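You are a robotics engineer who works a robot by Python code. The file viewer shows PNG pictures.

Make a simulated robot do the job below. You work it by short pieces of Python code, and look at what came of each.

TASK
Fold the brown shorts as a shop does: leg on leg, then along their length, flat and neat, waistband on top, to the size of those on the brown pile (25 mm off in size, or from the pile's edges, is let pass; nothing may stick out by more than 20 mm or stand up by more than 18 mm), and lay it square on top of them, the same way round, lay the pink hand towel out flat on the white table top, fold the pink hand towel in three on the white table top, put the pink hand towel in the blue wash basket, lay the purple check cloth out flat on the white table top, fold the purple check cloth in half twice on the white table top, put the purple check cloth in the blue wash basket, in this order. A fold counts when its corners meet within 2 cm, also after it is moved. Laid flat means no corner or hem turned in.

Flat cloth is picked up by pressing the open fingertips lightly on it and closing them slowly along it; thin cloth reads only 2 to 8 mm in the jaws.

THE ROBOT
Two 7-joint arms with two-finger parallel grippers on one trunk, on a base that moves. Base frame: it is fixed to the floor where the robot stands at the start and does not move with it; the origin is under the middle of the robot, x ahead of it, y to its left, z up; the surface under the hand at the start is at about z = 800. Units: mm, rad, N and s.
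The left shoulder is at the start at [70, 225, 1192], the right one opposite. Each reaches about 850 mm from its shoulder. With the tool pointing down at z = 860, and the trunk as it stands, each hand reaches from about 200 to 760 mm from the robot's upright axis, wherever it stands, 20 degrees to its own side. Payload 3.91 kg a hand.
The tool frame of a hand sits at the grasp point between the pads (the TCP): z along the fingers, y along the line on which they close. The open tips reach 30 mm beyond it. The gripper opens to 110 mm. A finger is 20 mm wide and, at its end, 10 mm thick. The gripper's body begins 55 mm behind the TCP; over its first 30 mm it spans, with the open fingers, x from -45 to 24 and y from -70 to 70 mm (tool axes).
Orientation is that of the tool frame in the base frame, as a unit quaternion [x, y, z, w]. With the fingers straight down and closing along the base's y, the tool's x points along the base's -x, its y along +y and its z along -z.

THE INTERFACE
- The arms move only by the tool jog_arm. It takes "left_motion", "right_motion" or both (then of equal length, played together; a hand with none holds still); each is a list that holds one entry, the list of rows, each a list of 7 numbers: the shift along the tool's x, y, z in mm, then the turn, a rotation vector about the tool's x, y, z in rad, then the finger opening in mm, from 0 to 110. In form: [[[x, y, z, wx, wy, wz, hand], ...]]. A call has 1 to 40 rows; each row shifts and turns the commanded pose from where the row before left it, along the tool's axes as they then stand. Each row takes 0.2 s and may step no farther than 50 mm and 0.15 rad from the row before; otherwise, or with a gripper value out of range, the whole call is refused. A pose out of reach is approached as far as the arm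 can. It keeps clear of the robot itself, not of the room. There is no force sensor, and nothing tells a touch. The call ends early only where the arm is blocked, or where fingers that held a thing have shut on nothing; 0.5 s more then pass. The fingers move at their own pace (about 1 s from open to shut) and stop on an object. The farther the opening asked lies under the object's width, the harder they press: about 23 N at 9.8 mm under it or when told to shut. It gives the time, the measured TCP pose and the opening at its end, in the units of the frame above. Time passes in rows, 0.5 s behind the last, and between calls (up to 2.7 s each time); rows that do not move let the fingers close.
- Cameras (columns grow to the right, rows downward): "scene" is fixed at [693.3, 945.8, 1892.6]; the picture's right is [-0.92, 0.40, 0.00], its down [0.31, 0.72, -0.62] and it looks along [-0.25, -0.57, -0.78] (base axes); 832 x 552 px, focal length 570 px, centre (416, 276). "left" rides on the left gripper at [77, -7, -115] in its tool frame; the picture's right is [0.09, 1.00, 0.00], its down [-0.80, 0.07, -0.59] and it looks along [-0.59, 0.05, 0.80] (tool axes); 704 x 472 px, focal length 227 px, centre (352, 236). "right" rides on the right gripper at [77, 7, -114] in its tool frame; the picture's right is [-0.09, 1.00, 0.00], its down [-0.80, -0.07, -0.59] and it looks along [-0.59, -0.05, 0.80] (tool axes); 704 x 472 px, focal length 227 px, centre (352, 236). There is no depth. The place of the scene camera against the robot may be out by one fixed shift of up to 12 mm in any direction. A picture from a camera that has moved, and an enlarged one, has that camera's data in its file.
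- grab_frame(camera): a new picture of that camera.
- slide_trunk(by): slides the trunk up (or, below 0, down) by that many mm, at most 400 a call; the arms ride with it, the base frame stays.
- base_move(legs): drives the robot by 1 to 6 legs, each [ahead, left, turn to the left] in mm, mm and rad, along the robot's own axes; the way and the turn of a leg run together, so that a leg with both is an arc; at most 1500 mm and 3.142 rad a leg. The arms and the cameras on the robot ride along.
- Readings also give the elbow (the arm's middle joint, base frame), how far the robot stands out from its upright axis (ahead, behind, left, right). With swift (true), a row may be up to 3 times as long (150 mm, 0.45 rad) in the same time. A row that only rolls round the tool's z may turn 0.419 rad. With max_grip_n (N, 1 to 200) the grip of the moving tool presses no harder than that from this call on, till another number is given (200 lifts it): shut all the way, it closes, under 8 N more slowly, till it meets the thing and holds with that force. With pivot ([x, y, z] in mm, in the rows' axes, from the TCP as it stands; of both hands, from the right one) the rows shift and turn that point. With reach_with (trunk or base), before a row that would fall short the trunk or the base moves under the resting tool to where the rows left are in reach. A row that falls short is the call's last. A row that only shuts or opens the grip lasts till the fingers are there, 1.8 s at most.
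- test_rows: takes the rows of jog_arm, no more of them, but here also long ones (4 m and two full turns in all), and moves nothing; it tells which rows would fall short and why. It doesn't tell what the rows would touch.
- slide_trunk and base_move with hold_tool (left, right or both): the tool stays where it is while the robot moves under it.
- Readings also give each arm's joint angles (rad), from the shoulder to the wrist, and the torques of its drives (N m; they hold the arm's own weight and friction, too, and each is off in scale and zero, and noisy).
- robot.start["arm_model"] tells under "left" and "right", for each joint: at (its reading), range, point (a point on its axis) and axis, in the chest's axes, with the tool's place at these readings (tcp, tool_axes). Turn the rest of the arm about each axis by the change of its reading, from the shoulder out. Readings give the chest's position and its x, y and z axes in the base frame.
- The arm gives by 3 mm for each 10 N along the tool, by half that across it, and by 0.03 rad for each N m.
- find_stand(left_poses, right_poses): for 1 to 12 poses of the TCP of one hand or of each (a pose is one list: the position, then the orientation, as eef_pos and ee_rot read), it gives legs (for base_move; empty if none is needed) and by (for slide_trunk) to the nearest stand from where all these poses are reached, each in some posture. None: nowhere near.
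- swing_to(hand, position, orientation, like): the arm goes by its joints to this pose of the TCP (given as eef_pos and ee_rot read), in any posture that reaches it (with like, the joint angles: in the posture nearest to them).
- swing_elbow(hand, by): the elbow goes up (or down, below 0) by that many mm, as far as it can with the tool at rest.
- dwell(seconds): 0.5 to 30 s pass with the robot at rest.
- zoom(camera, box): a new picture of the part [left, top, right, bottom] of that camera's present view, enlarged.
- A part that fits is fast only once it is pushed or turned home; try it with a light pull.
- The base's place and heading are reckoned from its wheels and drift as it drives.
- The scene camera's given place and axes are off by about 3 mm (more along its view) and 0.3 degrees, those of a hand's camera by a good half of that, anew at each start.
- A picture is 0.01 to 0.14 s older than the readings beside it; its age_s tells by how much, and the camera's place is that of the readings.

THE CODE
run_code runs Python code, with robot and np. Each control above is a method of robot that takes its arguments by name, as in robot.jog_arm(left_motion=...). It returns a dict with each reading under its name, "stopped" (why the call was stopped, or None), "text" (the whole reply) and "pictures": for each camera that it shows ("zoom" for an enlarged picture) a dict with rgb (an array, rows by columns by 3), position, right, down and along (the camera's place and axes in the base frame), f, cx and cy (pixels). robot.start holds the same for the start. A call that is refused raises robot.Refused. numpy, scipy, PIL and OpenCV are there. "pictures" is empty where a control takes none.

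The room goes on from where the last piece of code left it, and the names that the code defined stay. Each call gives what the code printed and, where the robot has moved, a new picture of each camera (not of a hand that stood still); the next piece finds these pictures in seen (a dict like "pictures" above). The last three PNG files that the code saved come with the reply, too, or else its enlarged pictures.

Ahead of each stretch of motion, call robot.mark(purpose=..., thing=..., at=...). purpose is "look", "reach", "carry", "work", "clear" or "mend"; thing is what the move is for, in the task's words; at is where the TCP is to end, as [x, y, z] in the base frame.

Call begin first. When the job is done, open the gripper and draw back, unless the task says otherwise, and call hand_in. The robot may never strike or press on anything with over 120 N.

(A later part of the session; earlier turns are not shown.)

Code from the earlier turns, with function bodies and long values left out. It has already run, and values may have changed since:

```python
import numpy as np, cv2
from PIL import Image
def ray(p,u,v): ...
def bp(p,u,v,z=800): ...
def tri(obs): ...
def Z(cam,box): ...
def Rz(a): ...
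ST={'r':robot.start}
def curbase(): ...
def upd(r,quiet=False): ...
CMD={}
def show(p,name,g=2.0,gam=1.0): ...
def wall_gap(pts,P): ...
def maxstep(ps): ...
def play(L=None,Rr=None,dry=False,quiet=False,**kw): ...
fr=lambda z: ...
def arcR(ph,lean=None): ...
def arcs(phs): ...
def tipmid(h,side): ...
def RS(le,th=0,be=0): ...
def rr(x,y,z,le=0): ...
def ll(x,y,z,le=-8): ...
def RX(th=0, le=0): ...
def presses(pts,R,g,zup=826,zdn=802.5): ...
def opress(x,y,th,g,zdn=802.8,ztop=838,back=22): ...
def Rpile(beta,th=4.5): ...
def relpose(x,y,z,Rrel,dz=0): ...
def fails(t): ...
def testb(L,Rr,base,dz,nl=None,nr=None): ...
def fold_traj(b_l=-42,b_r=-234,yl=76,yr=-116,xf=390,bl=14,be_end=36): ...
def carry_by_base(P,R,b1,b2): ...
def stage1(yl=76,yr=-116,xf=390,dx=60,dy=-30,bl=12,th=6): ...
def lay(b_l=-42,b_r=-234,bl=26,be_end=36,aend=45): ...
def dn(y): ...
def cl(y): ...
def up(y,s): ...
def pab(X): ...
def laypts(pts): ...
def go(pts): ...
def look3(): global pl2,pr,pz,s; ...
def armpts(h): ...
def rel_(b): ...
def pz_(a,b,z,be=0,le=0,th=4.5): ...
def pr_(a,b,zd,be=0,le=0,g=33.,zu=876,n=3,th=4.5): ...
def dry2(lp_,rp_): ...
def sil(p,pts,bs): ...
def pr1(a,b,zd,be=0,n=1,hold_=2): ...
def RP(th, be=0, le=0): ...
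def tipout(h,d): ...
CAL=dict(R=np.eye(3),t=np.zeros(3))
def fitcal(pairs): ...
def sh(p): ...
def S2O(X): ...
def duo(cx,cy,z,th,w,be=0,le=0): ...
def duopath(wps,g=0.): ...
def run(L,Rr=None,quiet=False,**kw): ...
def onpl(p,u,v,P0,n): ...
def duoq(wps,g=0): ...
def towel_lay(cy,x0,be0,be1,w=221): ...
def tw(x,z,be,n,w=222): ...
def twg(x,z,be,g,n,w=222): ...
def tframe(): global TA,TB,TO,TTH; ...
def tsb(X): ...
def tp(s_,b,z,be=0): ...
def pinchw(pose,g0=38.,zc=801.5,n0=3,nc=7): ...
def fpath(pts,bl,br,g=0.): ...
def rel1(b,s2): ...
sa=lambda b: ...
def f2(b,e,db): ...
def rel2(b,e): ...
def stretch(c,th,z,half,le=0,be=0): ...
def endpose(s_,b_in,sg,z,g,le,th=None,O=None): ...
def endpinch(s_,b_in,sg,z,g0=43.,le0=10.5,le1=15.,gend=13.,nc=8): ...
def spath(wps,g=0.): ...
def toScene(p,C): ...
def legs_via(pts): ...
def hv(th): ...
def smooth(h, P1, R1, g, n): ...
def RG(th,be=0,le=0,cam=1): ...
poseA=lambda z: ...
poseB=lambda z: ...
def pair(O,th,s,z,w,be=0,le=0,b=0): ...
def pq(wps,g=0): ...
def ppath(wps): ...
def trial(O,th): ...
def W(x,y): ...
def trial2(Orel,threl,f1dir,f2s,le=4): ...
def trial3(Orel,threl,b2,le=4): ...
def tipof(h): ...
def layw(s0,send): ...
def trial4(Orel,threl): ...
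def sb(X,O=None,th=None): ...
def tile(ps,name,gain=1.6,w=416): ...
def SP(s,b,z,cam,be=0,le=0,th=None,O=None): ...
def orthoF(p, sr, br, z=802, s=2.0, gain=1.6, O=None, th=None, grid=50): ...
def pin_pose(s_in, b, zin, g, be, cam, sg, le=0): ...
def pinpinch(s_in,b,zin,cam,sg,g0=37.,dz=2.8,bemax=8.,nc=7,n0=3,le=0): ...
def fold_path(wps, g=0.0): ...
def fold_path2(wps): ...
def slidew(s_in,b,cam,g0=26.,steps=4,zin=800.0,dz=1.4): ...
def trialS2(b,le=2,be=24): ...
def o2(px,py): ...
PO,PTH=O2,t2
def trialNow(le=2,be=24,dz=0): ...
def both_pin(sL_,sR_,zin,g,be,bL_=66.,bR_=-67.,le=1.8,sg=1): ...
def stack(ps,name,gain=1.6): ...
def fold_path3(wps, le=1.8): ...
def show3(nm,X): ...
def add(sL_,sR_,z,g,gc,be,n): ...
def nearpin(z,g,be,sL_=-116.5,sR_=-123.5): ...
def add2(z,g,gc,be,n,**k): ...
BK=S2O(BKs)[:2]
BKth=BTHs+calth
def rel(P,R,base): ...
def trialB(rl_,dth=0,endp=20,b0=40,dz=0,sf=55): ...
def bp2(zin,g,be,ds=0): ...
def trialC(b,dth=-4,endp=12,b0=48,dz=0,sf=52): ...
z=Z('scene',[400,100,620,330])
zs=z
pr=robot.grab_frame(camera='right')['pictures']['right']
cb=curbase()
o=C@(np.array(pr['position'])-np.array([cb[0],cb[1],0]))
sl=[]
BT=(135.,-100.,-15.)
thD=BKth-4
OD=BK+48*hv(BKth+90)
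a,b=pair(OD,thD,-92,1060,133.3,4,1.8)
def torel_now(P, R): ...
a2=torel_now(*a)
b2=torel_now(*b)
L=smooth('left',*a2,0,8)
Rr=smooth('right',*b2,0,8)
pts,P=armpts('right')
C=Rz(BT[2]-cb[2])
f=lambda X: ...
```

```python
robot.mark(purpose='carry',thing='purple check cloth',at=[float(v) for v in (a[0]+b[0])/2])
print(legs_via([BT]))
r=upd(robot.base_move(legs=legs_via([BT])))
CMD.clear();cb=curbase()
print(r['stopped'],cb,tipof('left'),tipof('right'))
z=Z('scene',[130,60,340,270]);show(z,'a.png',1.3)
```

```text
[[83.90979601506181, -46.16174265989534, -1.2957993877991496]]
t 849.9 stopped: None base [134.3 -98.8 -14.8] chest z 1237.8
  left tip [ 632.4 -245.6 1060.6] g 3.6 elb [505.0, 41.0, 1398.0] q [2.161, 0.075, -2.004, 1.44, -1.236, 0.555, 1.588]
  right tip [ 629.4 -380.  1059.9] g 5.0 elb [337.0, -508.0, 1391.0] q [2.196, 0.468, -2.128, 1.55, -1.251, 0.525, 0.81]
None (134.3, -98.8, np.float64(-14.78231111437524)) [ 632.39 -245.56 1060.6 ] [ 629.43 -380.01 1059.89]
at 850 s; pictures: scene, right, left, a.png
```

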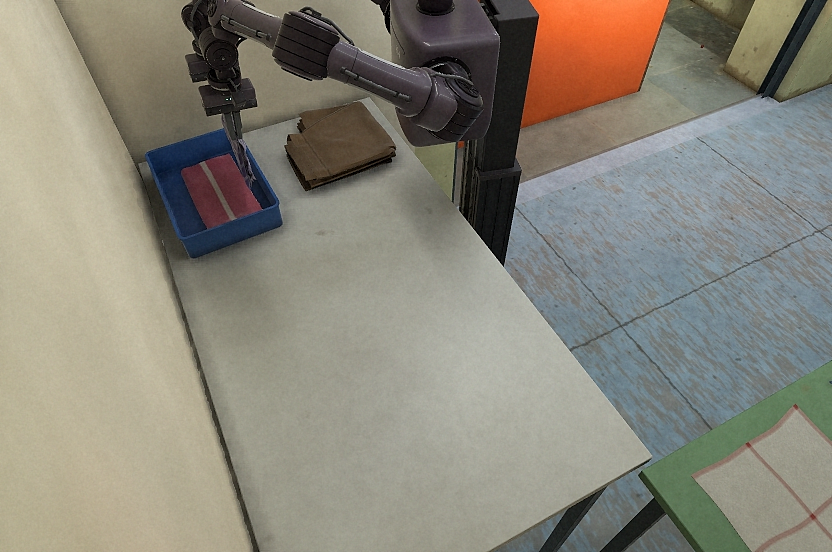

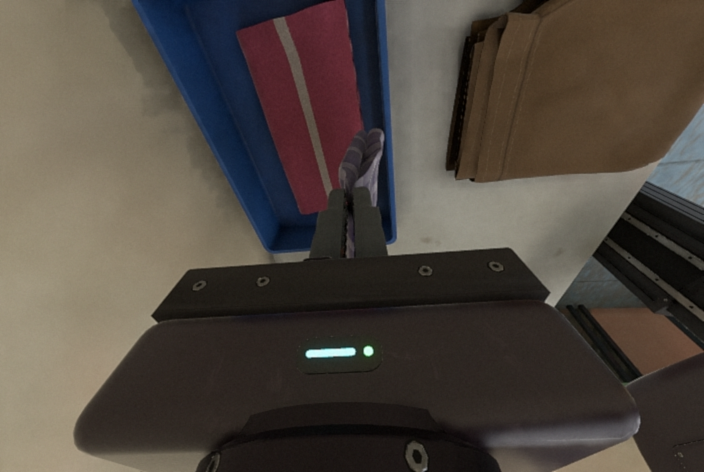

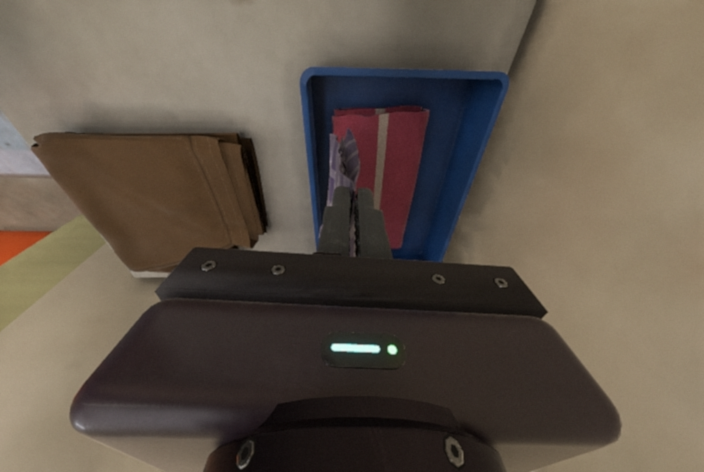

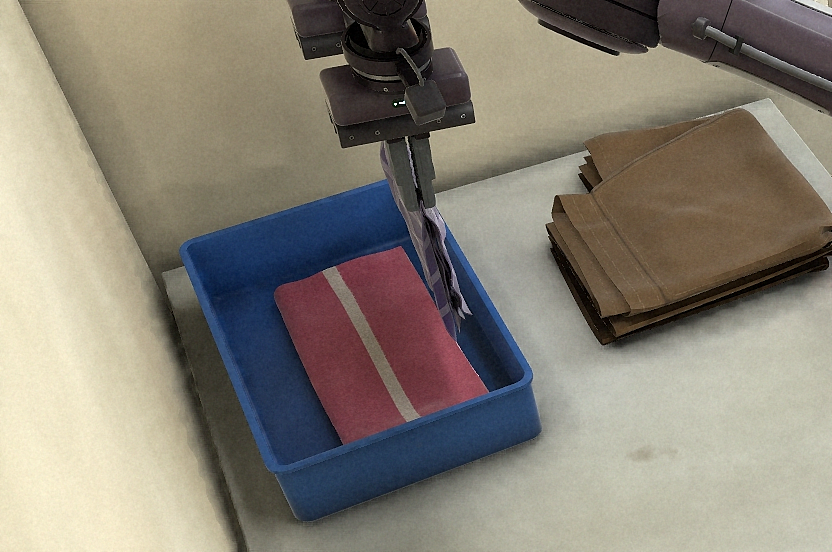

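```python
pl=seen['left'];pr=seen['right']
zl=Z('left',[270,50,530,270]);zr=Z('right',[190,0,450,260])
im1=np.hstack([orthoF(zl,(-160,160),(-60,220),z=818,s=2,O=BK,th=BKth,gain=2.2),orthoF(zr,(-160,160),(-220,200),z=818,s=2,O=BK,th=BKth,gain=2.2)])
im2=np.hstack([orthoF(zl,(-160,160),(-60,220),z=882,s=2,O=BK,th=BKth,gain=2.2),orthoF(zr,(-160,160),(-220,200),z=882,s=2,O=BK,th=BKth,gain=2.2)])
Image.fromarray(im1).save('a.png');Image.fromarray(im2).save('b.png')
print(sb(tipof('left'),BK,BKth),sb(tipof('right'),BK,BKth))
```

```text
[-87.89 123.31] [-96.21 -10.93]
at 850 s; pictures: a.png, b.png
```

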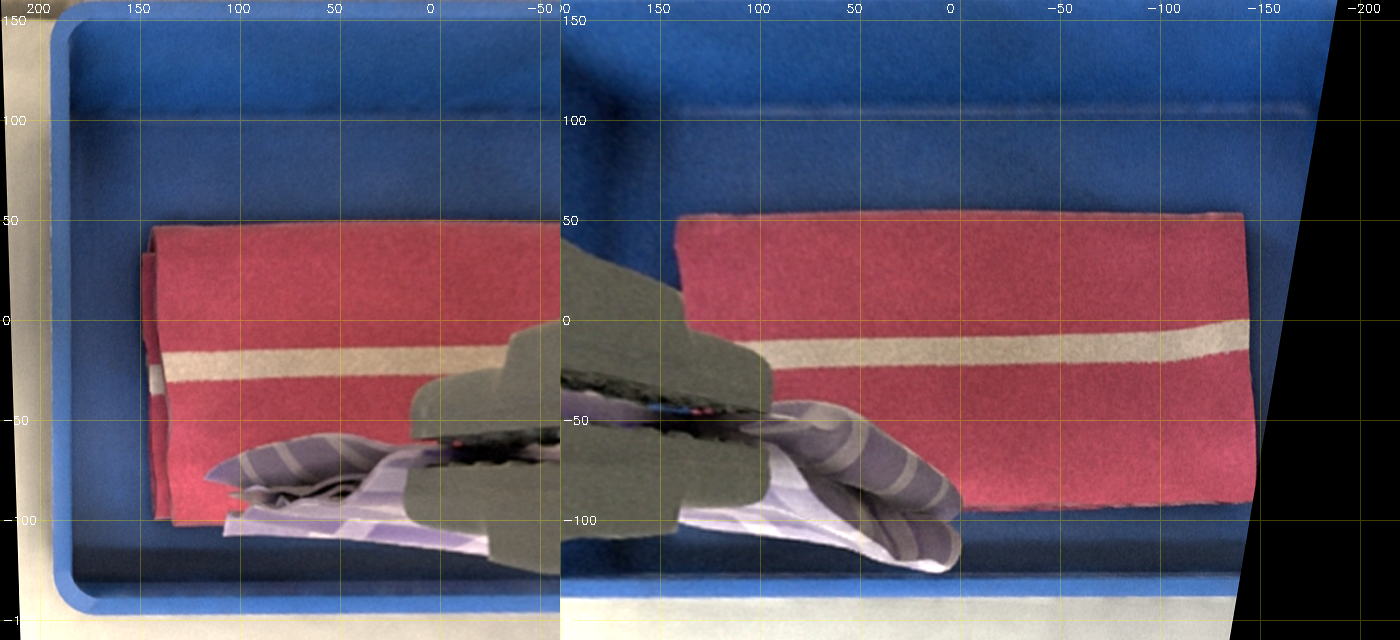

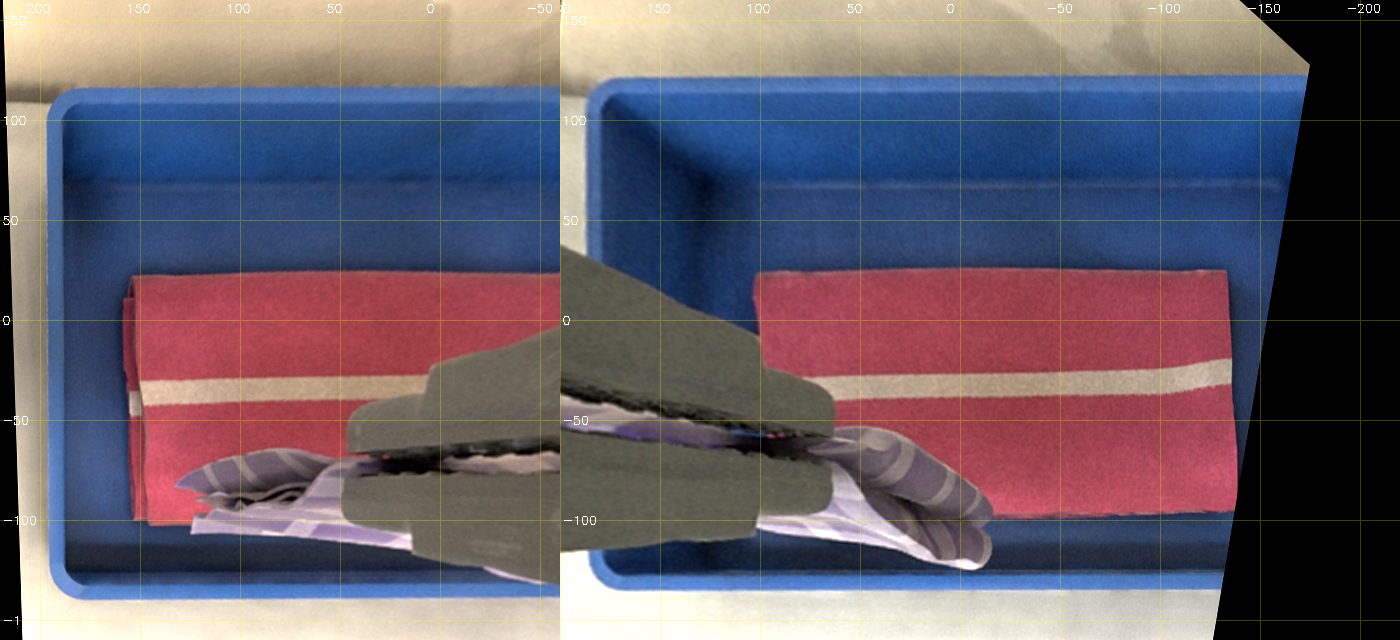

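```python
PO_t,PTH_t=PO.copy(),PTH
PO=BK.copy();PTH=BKth+1.0
print(sb(tipof('left')),sb(tipof('right')))
def drape(bL,endp,sf=66):
    bR=bL-133.6
    return [(-86,bL+4,-84,bR+4,1030,4,0,2),(-89,bL,-87,bR,975,3,0,3),(-85,bL,-84,bR,962,3,0,1),(-68,bL,-68,bR,956,3,0,1),(-42,bL,-42,bR,945,3,0,2),(-4,bL,-4,bR,917,min(endp,3),0,3),
            (36,bL,36,bR,877,min(endp,5),0,3),(55,bL,55,bR,848,endp,0,2),(sf,bL,sf,bR,826,endp,0,2),(sf+12,bL,sf+12,bR,826,endp,0,1)]
for bL in (112,120):
  for endp in (6,9,12,15):
    L,Rr=fold_path3(drape(bL,endp));print(bL,endp,len(L),fails(play(L,Rr,dry=True)))
```

```text
[-85.72 124.82] [-96.39  -9.25]
112 6 20 {'left': ('18, 20', 'meet the other arm', '11.0'), 'right': ('17, 18, 19, 20', 'joint 3 at its end ', '5.0')}
112 9 20 {'left': ('20', 'joint 3 at its end ', '11.0'), 'right': ('19, 20', 'joint 3 at its end ', '7.0')}
112 12 20 {'right': ('20', 'joint 3 at its end ', '3.0')}
112 15 20 {}
120 6 20 {'left': ('20', 'joint 3 at its end ', '14.0'), 'right': ('18, 19, 20', 'joint 3 at its end ', '14.0')}
120 9 20 {'right': ('19, 20', 'joint 3 at its end ', '5.0')}
120 12 20 {}
120 15 20 {}
at 850 s; pictures: scene
```

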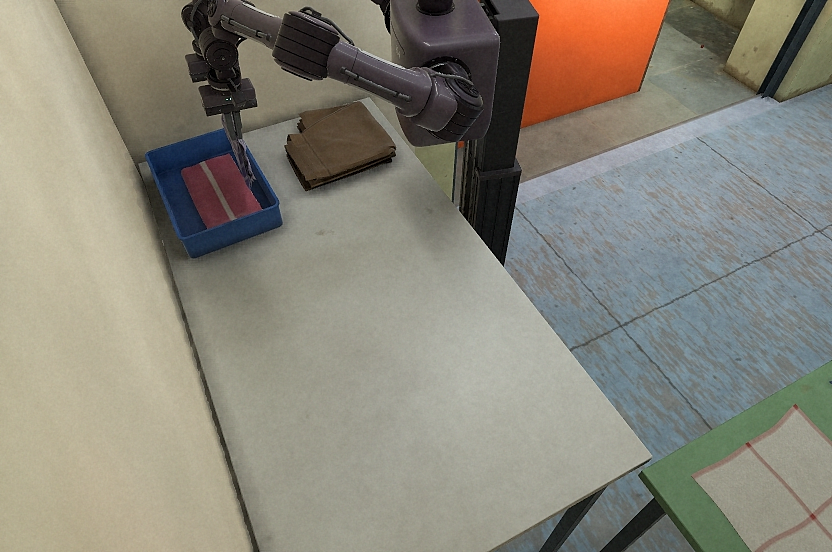

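```python
bL,bR=119.,-14.6
L,Rr=fold_path3([(-85,122,-85,-11.6,1040,4,0,2),(-86,120,-84,-13.6,1010,3.5,0,2),(-89,bL,-87,bR,978,3,0,3)])
robot.mark(purpose='carry',thing='purple check cloth',at=[float(v) for v in L[-1][0]])
r=run(L,Rr)
z=Z('scene',[180,110,300,250]);show(z,'a.png',1.6)
a=Z('left',[250,70,470,235]);b=Z('right',[250,70,470,235]);stack([a,b],'b.png',2.0)
```

```text
t 851.9 stopped: None base [134.4 -98.8 -14.8] chest z 1237.8
  left tip [ 629.8 -251.8  977.4] g 3.6 elb [528.0, 30.0, 1351.0] q [1.984, 0.058, -2.03, 1.433, -1.164, 0.408, 1.698]
  right tip [ 639.4 -385.2  977.8] g 5.0 elb [362.0, -509.0, 1351.0] q [2.032, 0.447, -2.173, 1.504, -1.14, 0.422, 0.731]
    left err [ 0.4 -0.1 -0.6] [-0.2  0.1  0.1]
    right err [ 0.3 -0.3 -0.2] [-0.  -0.  -0.2]
at 853 s; pictures: scene, right, left, a.png, b.png
```

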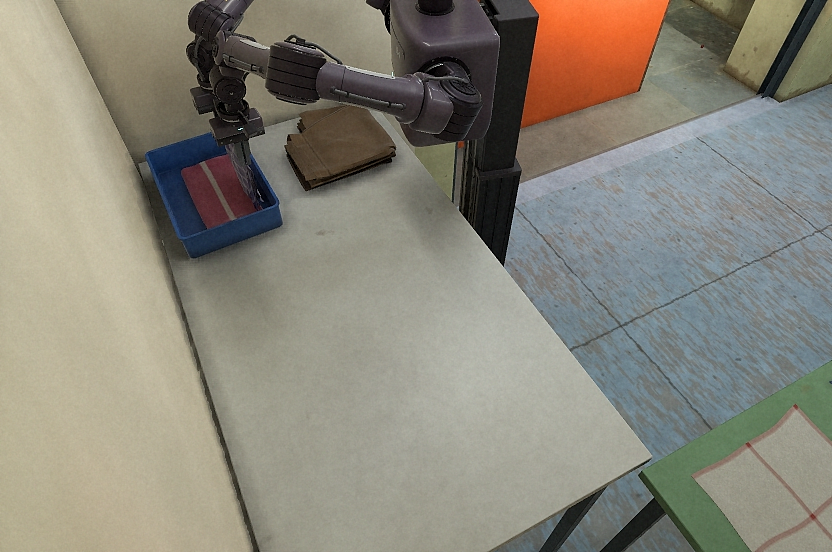

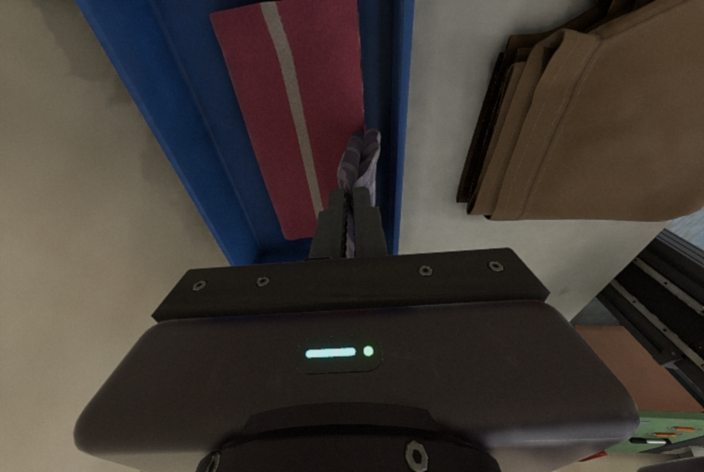

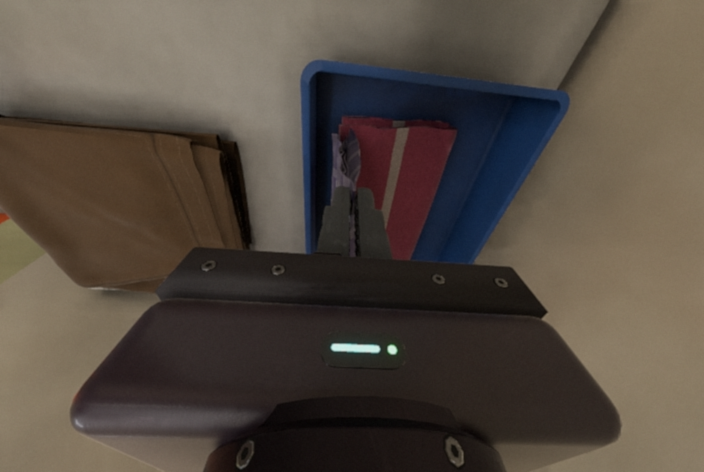

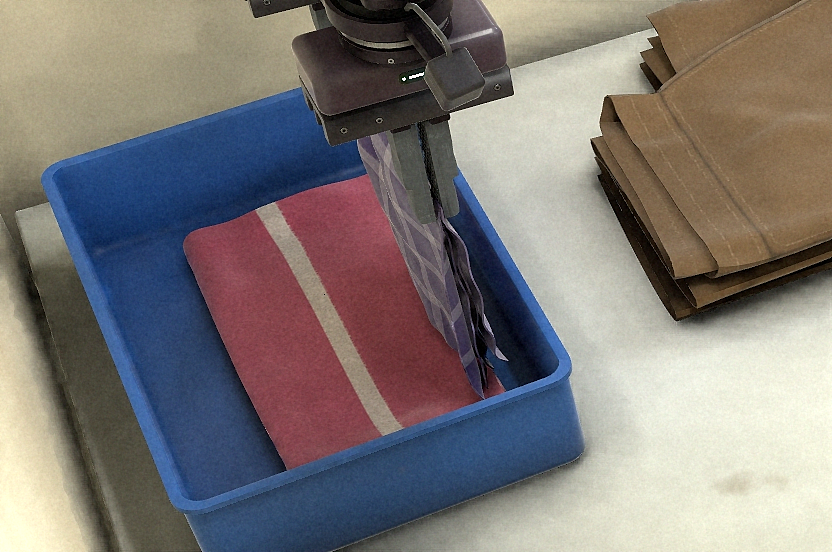

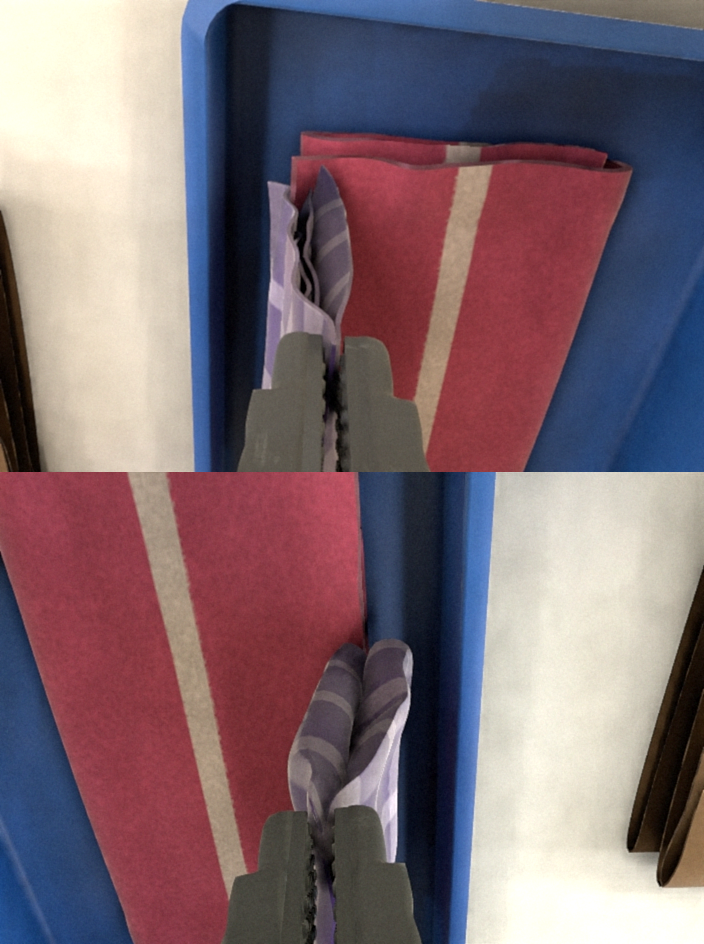

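```python
zs=z;pl=seen['left'];pr=seen['right']
zl=Z('left',[280,40,600,260]);show(zl,'a.png',2.2)
zs2=Z('scene',[135,115,295,265]);show(zs2,'b.png',1.6)
print('rim corners scene',[bp(zs,*uv,882).round(1) for uv in [(570,368),(178,511),(42,170)]])
```

```text
rim corners scene [array([ 596. , -149.8,  882. ]), array([ 846.5, -123.4,  882. ]), array([ 882.3, -488.1,  882. ])]
at 853 s; pictures: a.png, b.png
```

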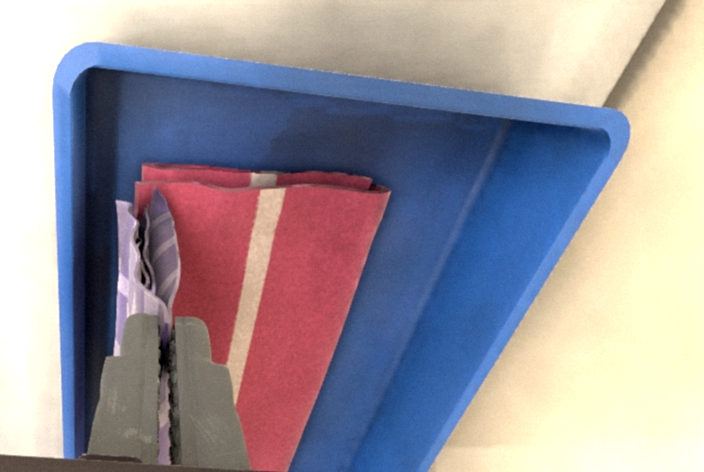

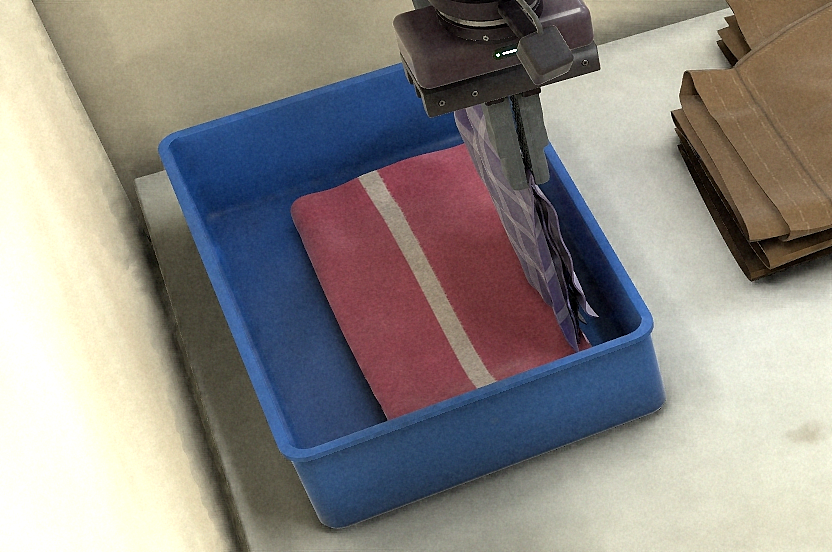

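```python
def inter(a,b,c,d):
    a,b,c,d=[np.array(v,float) for v in(a,b,c,d)];t=np.linalg.solve(np.c_[b-a,c-d],c-a)[0];return a+t*(b-a)
# inner rim corners by line intersections
s1=inter((560,354),(320,446),(628,300),(560,168));s2=inter((560,354),(320,446),(290,432),(180,172))
l1=inter((120,68),(580,122),(71,110),(75,420));l2=inter((120,68),(580,122),(600,160),(430,440))
prs=[(bp(zs2,*s1,882),bp(zl,*l1,882)),(bp(zs2,*s2,882),bp(zl,*l2,882))]
print([(p.round(1),sb(q).round(1)) for p,q in prs])
zr=Z('right',[190,0,380,126])
prs.append((bp(zs2,291,206,815),bp(pr,209,14,815)))
fitcal(prs)
for nm,us,ul in [('ply1',(483,399),(157,188)),('ply4',(508,360),(117,201))]:
    X,e=tri([(sh(zs),*us),(zl,*ul)]);print(nm,sb(X).round(1),X[2].round(1),e)
# towel top from the two left pictures
print('cam',sb(np.array(pl['position'])),pl['position'][2])
for zz in (820,830,840): print(zz,sb(bp(zl,157,188,zz)).round(1),sb(bp(sh(zs),483,399,zz)).round(1),sb(bp(zl,117,201,zz)).round(1),sb(bp(sh(zs),508,360,zz)).round(1))
```

```text
[(array([ 603. , -154.8,  882. ]), array([-128.8,  190.1])), (array([ 837.9, -124.1,  882. ]), array([110.1, 188.8]))]
turn -2.58 res [[-2.8, 4.4], [-0.3, -3.2], [3.1, -1.2]]
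ply1 [-85.2 134.3] 828.4 [np.float64(2.8), np.float64(2.8)]
ply4 [-107.6  132.2] 852.0 [np.float64(1.9), np.float64(1.9)]
cam [-104.84  201.8 ] 1119.9
820 [-87.5 133.1] [-83.8 124.3] [-110.   124.3] [-111.3   96.8]
830 [-88.1 135.4] [-82.3 135. ] [-109.8  126.9] [-109.6  107.7]
840 [-88.7 137.7] [-80.8 145.7] [-109.7  129.5] [-107.9  118.7]
at 853 s; pictures: 1707_zoom.png
```

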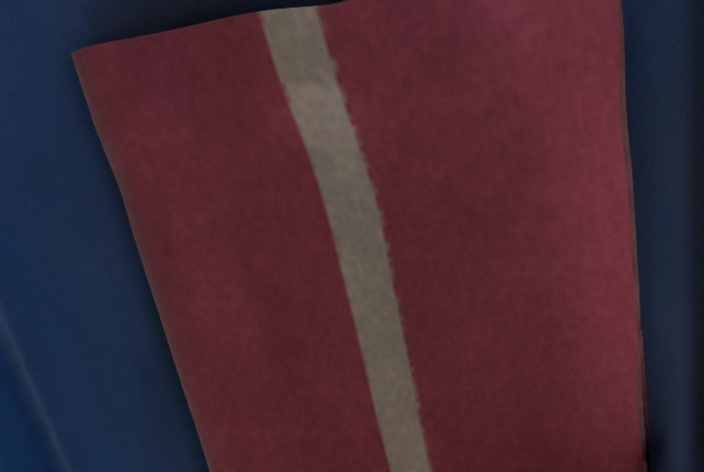

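```python
L,Rr=fold_path3([(-88,bL,-86,bR,969,3,0,1),(-81,bL,-80,bR,959,3,0,1),(-71,bL,-70,bR,949,3,0,1),(-58,bL,-58,bR,940,3,0,1),(-42,bL,-42,bR,930,3,0,1)])
robot.mark(purpose='carry',thing='purple check cloth',at=[float(v) for v in L[-1][0]])
r=run(L,Rr)
z=Z('scene',[180,120,300,240]);show(z,'a.png',1.6)
a=Z('left',[230,80,450,245]);b=Z('right',[270,80,490,245]);stack([a,b],'b.png',2.0)
```

```text
t 854.5 stopped: None base [134.4 -98.8 -14.8] chest z 1237.6
  left tip [ 675.3 -248.2  930.8] g 3.6 elb [533.0, 13.0, 1321.0] q [1.888, 0.003, -2.147, 1.244, -1.077, 0.424, 1.592]
  right tip [ 683.4 -381.2  930.9] g 5.0 elb [398.0, -475.0, 1320.0] q [1.899, 0.298, -2.225, 1.253, -1.059, 0.452, 0.679]
    left err [-1.1  0.8  0.8] [-0.2  0.1  0.1]
    right err [-0.6  1.1  0.9] [-0.  -0.1 -0.1]
at 855 s; pictures: scene, right, left, a.png, b.png
```

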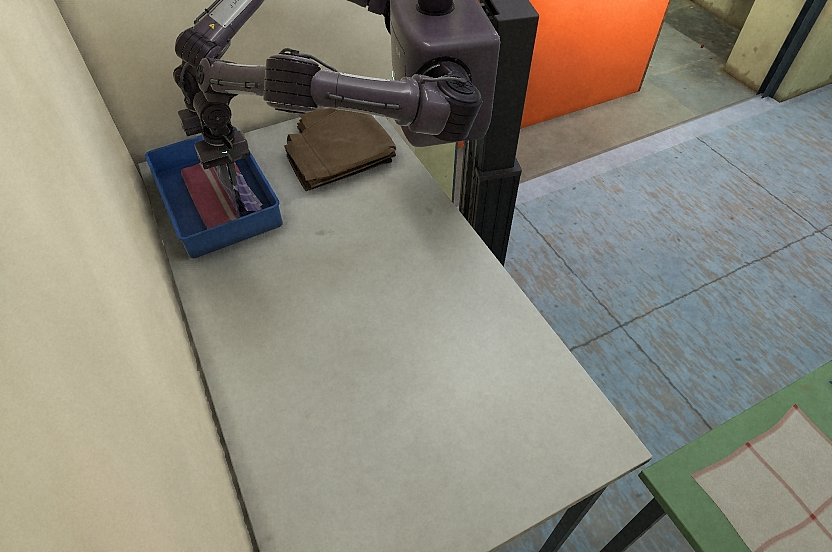

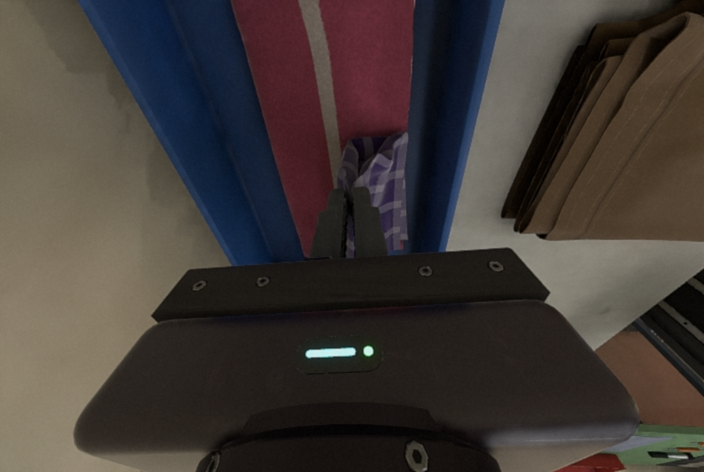

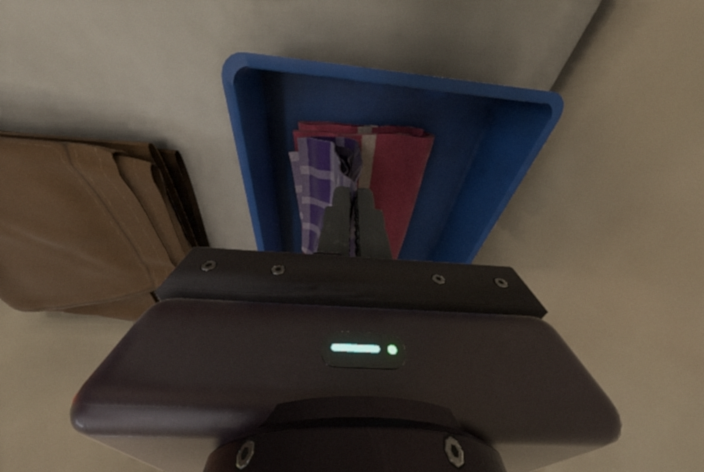

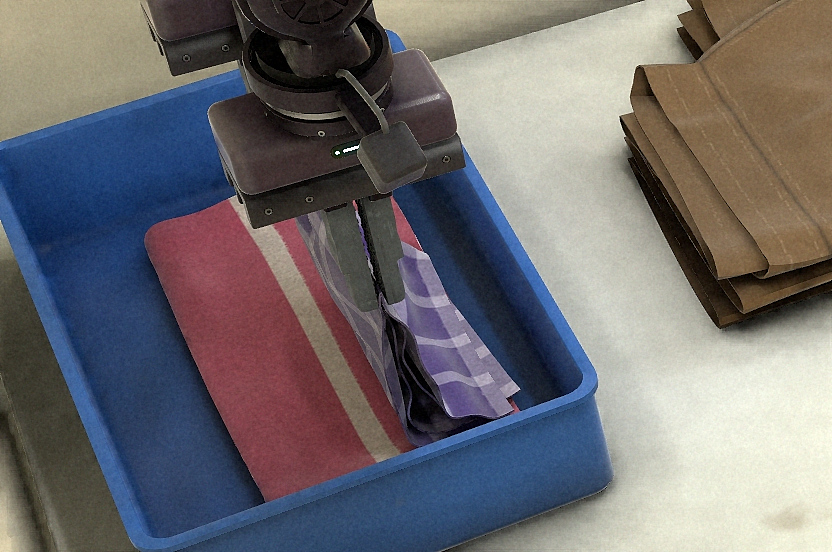

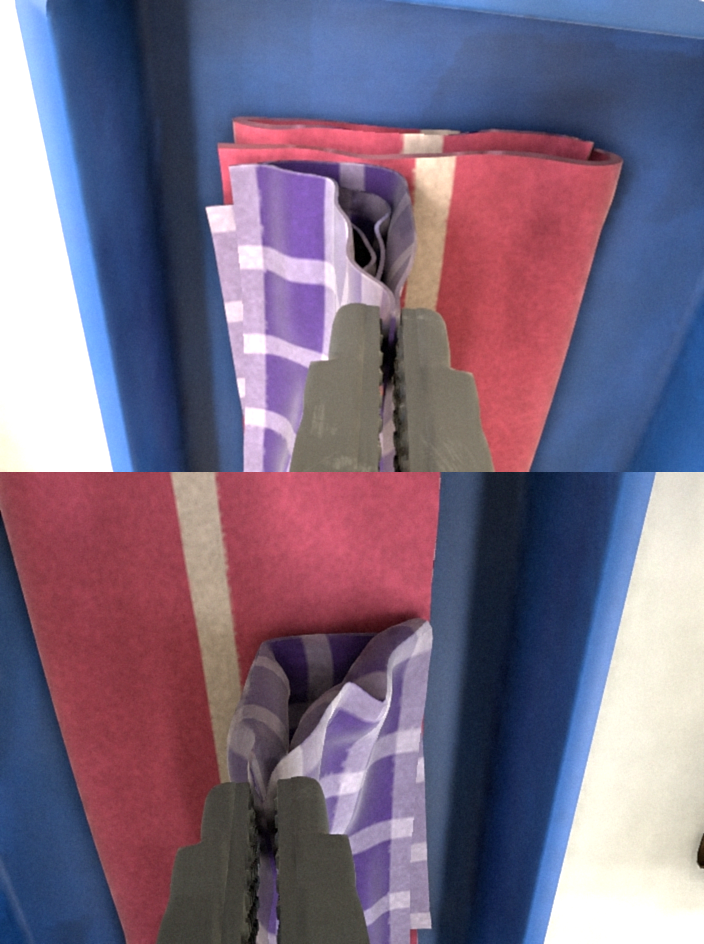

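```python
zs=z;zl=a;zr=b
for nm,us,ul in [('ply3',(520,391),(206,207)),('ply4',(512,412),(230,167))]:
    X,e=tri([(sh(zs),*us),(zl,*ul)]);print(nm,sb(X).round(1),X[2].round(1),e)
X,e=tri([(zr,431,929-472),(zl,206,207)]);print('ply3 LR',sb(X).round(1),X[2].round(1),e)
for zz in (820,830): print(zz,sb(bp(zl,206,207,zz)).round(1),sb(bp(zl,230,167,zz)).round(1),sb(bp(zl,330,162,zz)).round(1),sb(bp(zr,428,620-472,zz)).round(1),sb(bp(zr,330,634-472,zz)).round(1))
a=Z('left',[280,115,380,182]);b=Z('right',[325,115,425,182]);stack([a,b],'b.png',2.4)
z=Z('scene',[225,175,275,225]);show(z,'a.png',2.0)
```

```text
ply3 [-104.4  115.4] 825.7 [np.float64(0.5), np.float64(0.5)]
ply4 [-94.5 130.6] 826.7 [np.float64(0.7), np.float64(0.7)]
ply3 LR [-104.   113.8] 821.2 [np.float64(1.7), np.float64(1.7)]
820 [-106.   113.3] [-96.2 128.6] [-59.8 133.3] [-93.1 -30.2] [-57.9 -28.3]
830 [-104.1  116.8] [-94.7 131.5] [-59.7 136. ] [-91.6 -32.8] [-57.8 -30.9]
at 855 s; pictures: b.png, a.png
```

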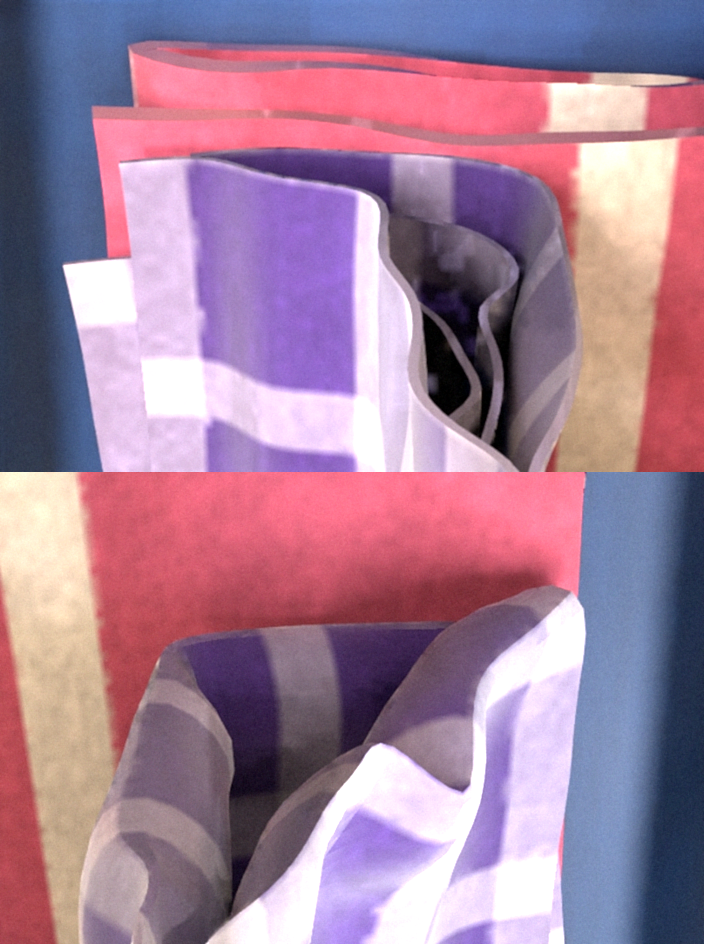

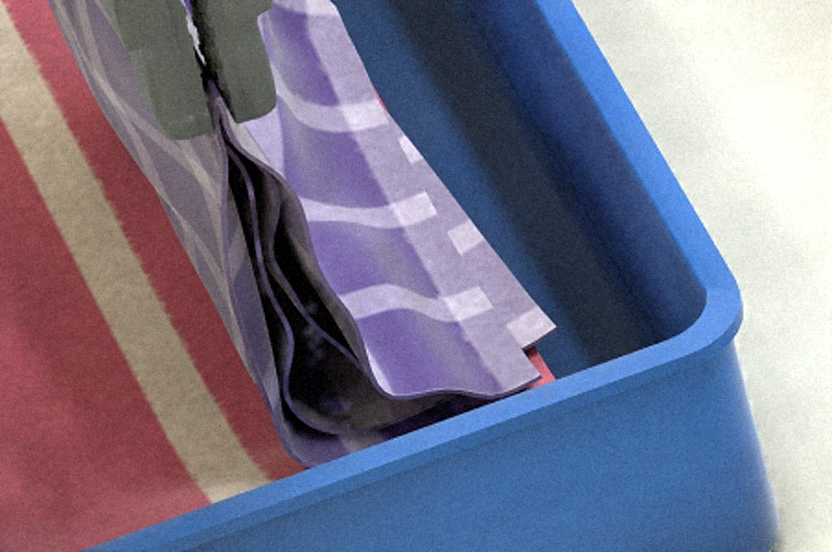

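```python
L,Rr=fold_path3([(-25,bL,-25,bR,924,3,0,1),(-8,bL,-8,bR,914,3,0,1),(8,bL,8,bR,901,3.5,0,1),(20,bL,20,bR,888,4,0,1)])
r=run(L,Rr)
zs=Z('scene',[205,165,285,235]);show(zs,'a.png',1.8)
zl=Z('left',[215,105,385,219]);zr=Z('right',[325,105,495,219]);stack([zl,zr],'b.png',2.2)
```

```text
t 857.2 stopped: None base [134.4 -98.8 -14.8] chest z 1238.3
  left tip [ 737.2 -245.1  888. ] g 3.6 elb [533.0, -16.0, 1270.0] q [1.719, -0.094, -2.21, 0.874, -1.079, 0.457, 1.377]
  right tip [ 746.1 -378.5  888.7] g 5.0 elb [434.0, -415.0, 1256.0] q [1.669, 0.07, -2.197, 0.733, -1.108, 0.51, 0.466]
    left err [-1.   0.3 -0. ] [-0.1  0.2 -0. ]
    right err [0.1 0.2 0.7] [-0.1 -0.1 -0.1]
at 857 s; pictures: scene, right, left, a.png, b.png
```

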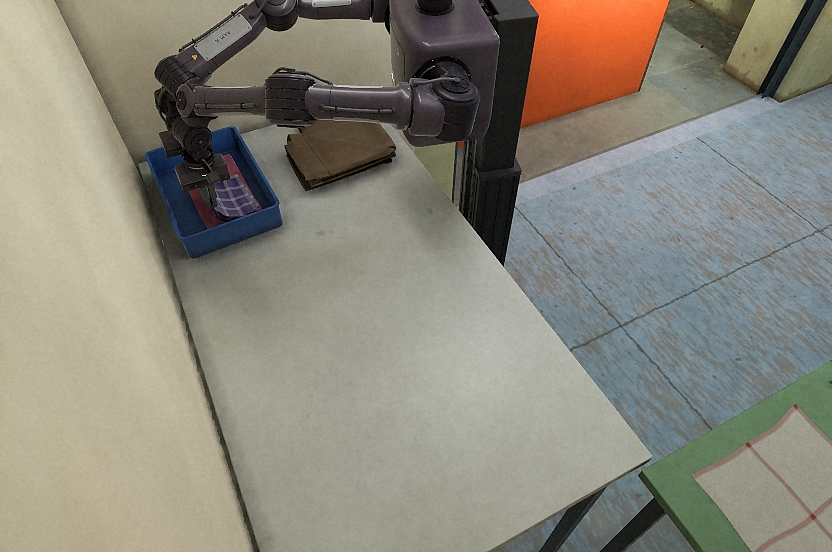

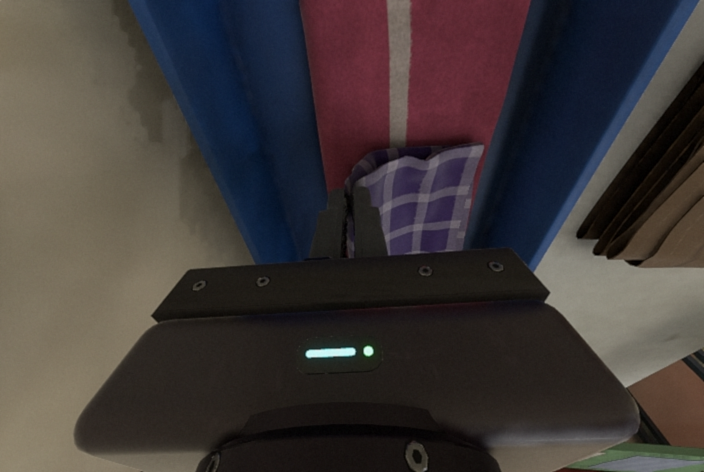

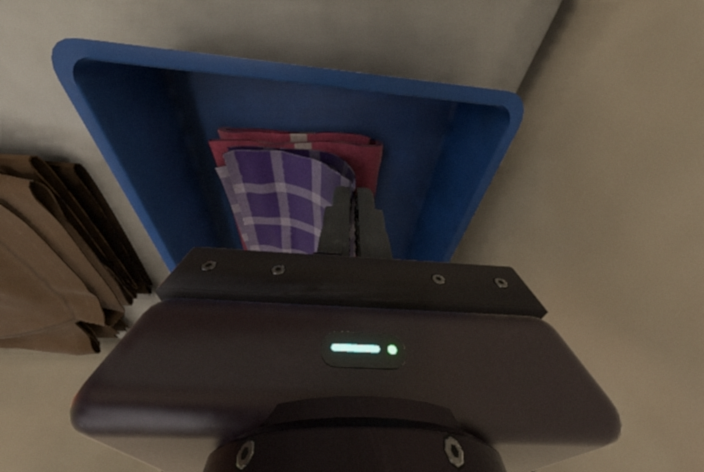

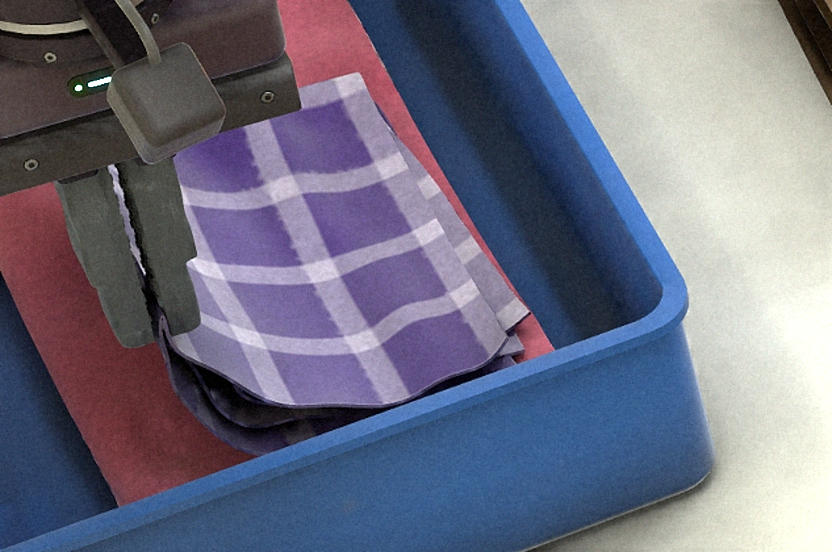

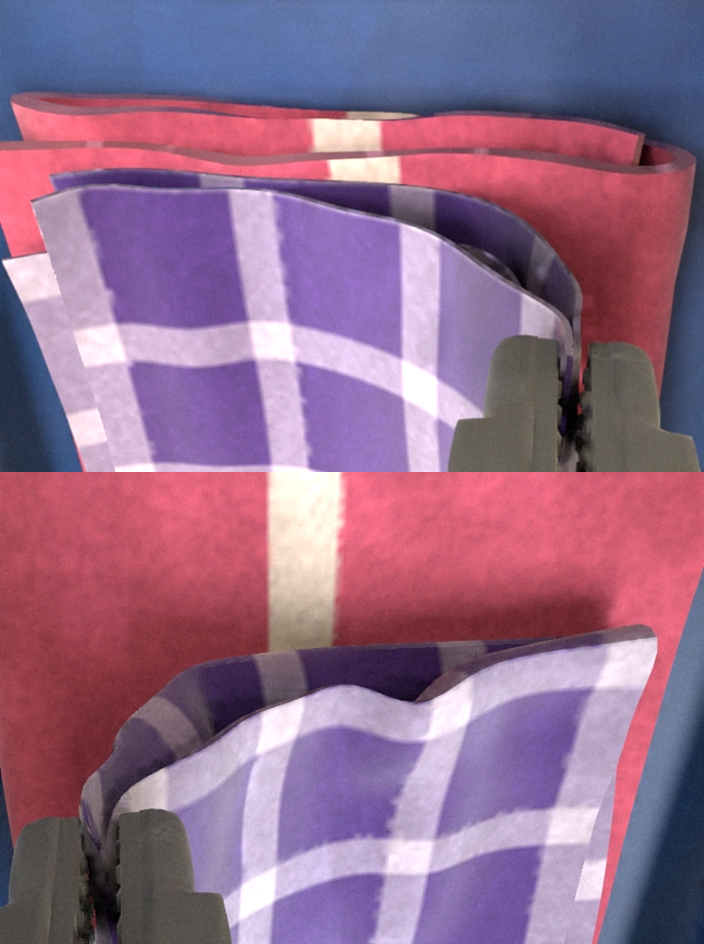

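```python
for nm,us,ul in [('ply3',(530,313),(3,260)),('ply4',(523,350),(32,201))]:
    X,e=tri([(sh(zs),*us),(zl,*ul)]);print(nm,sb(X).round(1),X[2].round(1),e)
for zz in (818,822,826): print(zz,'p1',sb(bp(zl,50,176,zz)).round(1),'p3',sb(bp(zl,3,260,zz)).round(1),'p4',sb(bp(zl,32,201,zz)).round(1),'R',sb(bp(zr,655,630-472,zz)).round(1))
zl2=Z('left',[200,125,290,185]);show(zl2,'a.png',2.4)
im=np.hstack([orthoF(seen['left'],(-120,60),(0,170),z=822,s=3.5,gain=2.4),orthoF(seen['right'],(-120,60),(-60,110),z=822,s=3.5,gain=2.4)]);Image.fromarray(im).save('b.png')
```

```text
ply3 [-96.5 115.9] 831.5 [np.float64(0.7), np.float64(0.7)]
ply4 [-89.2 127.4] 827.6 [np.float64(0.8), np.float64(0.8)]
818 p1 [-89.3 129.1] p3 [-104.   109.6] p4 [-94.4 123.4] R [-90.  -27.1]
822 p1 [-87.6 130.4] p3 [-102.   111.3] p4 [-92.6 124.9] R [-88.3 -28.4]
826 p1 [-85.9 131.8] p3 [-100.   113.1] p4 [-90.8 126.4] R [-86.5 -29.7]
at 857 s; pictures: a.png, b.png
```

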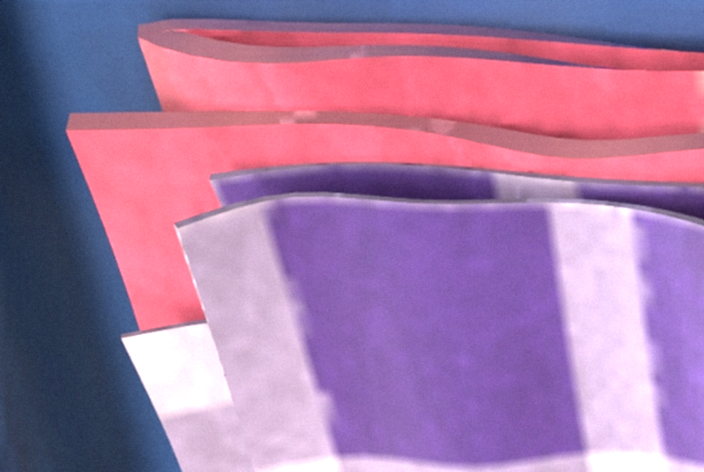

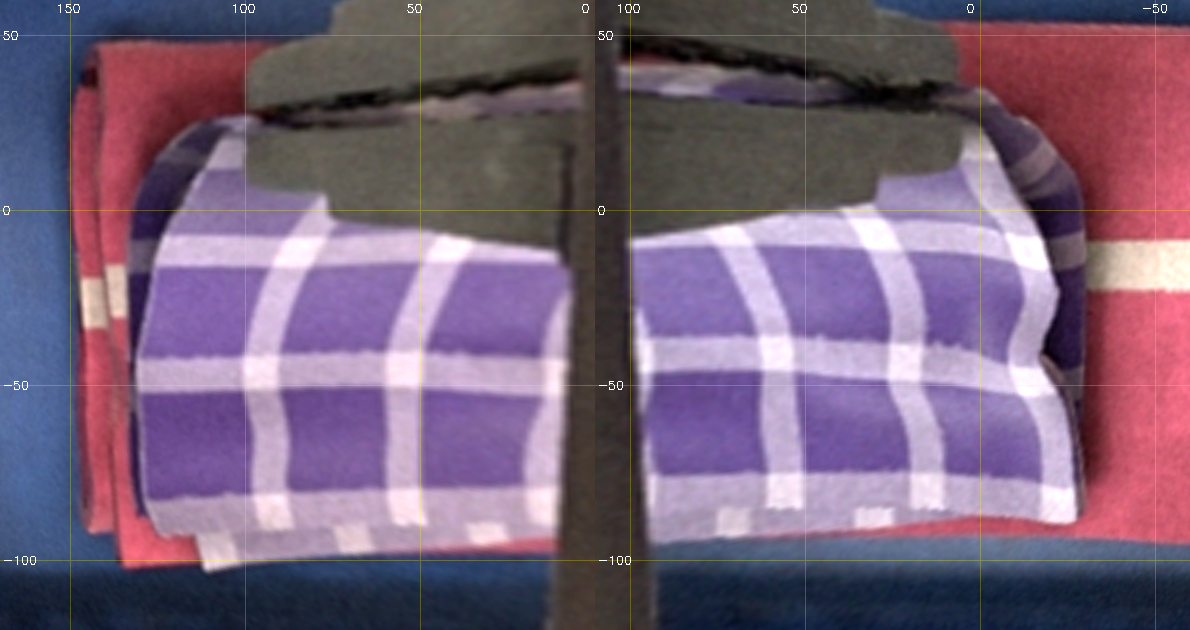

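```python
for ep in (2,4,6,8):
    L,Rr=fold_path3([(31,bL+1,31,bR+1,873,(4+ep)/2,0,1),(40,bL+2.5,40,bR+2.5,857,ep,0,1),(45,bL+3,45,bR+3,843,ep,0,1),(47,bL+3,46,bR+3,833,ep,0,1)])
    L2,R2=fold_path3([(31,bL+1,31,bR+1,873,(4+ep)/2,0,1),(40,bL+2.5,40,bR+2.5,857,ep,0,1),(47,bL+3,46,bR+3,833,ep,0,1),(60,bL+3,60,bR+3,826,ep,0,1)])
    print(ep,fails(play(L,Rr,dry=True)),fails(play(L2,R2,dry=True)))
```

```text
2 {} {'left': ('4', 'joint 3 at its end ', '8.0')}
4 {} {'left': ('4', 'meet the other arm', '7.0')}
6 {} {}
8 {} {}
at 857 s; pictures: scene
```

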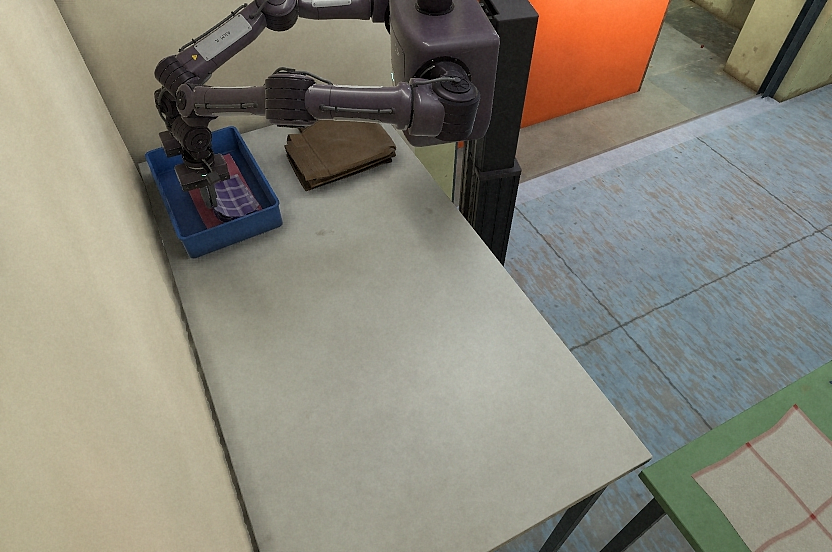

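```python
ep=6
L,Rr=fold_path3([(31,bL+1,31,bR+1,873,5,0,1),(40,bL+2.5,40,bR+2.5,857,ep,0,1),(45,bL+3,45,bR+3,843,ep,0,1),(47.5,bL+3,46.5,bR+3,833,ep,0,1)])
robot.mark(purpose='carry',thing='purple check cloth',at=[float(v) for v in L[-1][0]])
r=run(L,Rr)
zs=Z('scene',[190,165,285,240]);show(zs,'a.png',1.8)
zl=Z('left',[130,115,390,289]);zr=Z('right',[320,115,580,289]);stack([zl,zr],'b.png',2.4)
im=np.hstack([orthoF(seen['left'],(-120,80),(0,170),z=824,s=3.5,gain=2.4),orthoF(seen['right'],(-120,80),(-60,110),z=824,s=3.5,gain=2.4)]);Image.fromarray(im).save('c.png')
```

```text
t 859.0 stopped: None base [134.4 -98.8 -14.8] chest z 1237.1
  left tip [ 765.6 -240.8  833.1] g 3.6 elb [523.0, -40.0, 1217.0] q [1.545, -0.185, -2.276, 0.59, -1.035, 0.457, 1.265]
  right tip [ 772.3 -374.   833.4] g 5.0 elb [441.0, -357.0, 1193.0] q [1.471, -0.133, -2.41, 0.333, -0.97, 0.703, 0.464]
    left err [ 0.  -0.   0.1] [0.  0.1 0. ]
    right err [0.2 0.2 0.4] [-0.1  0.2  0.2]
at 859 s; pictures: scene, right, left, a.png, b.png, c.png
```

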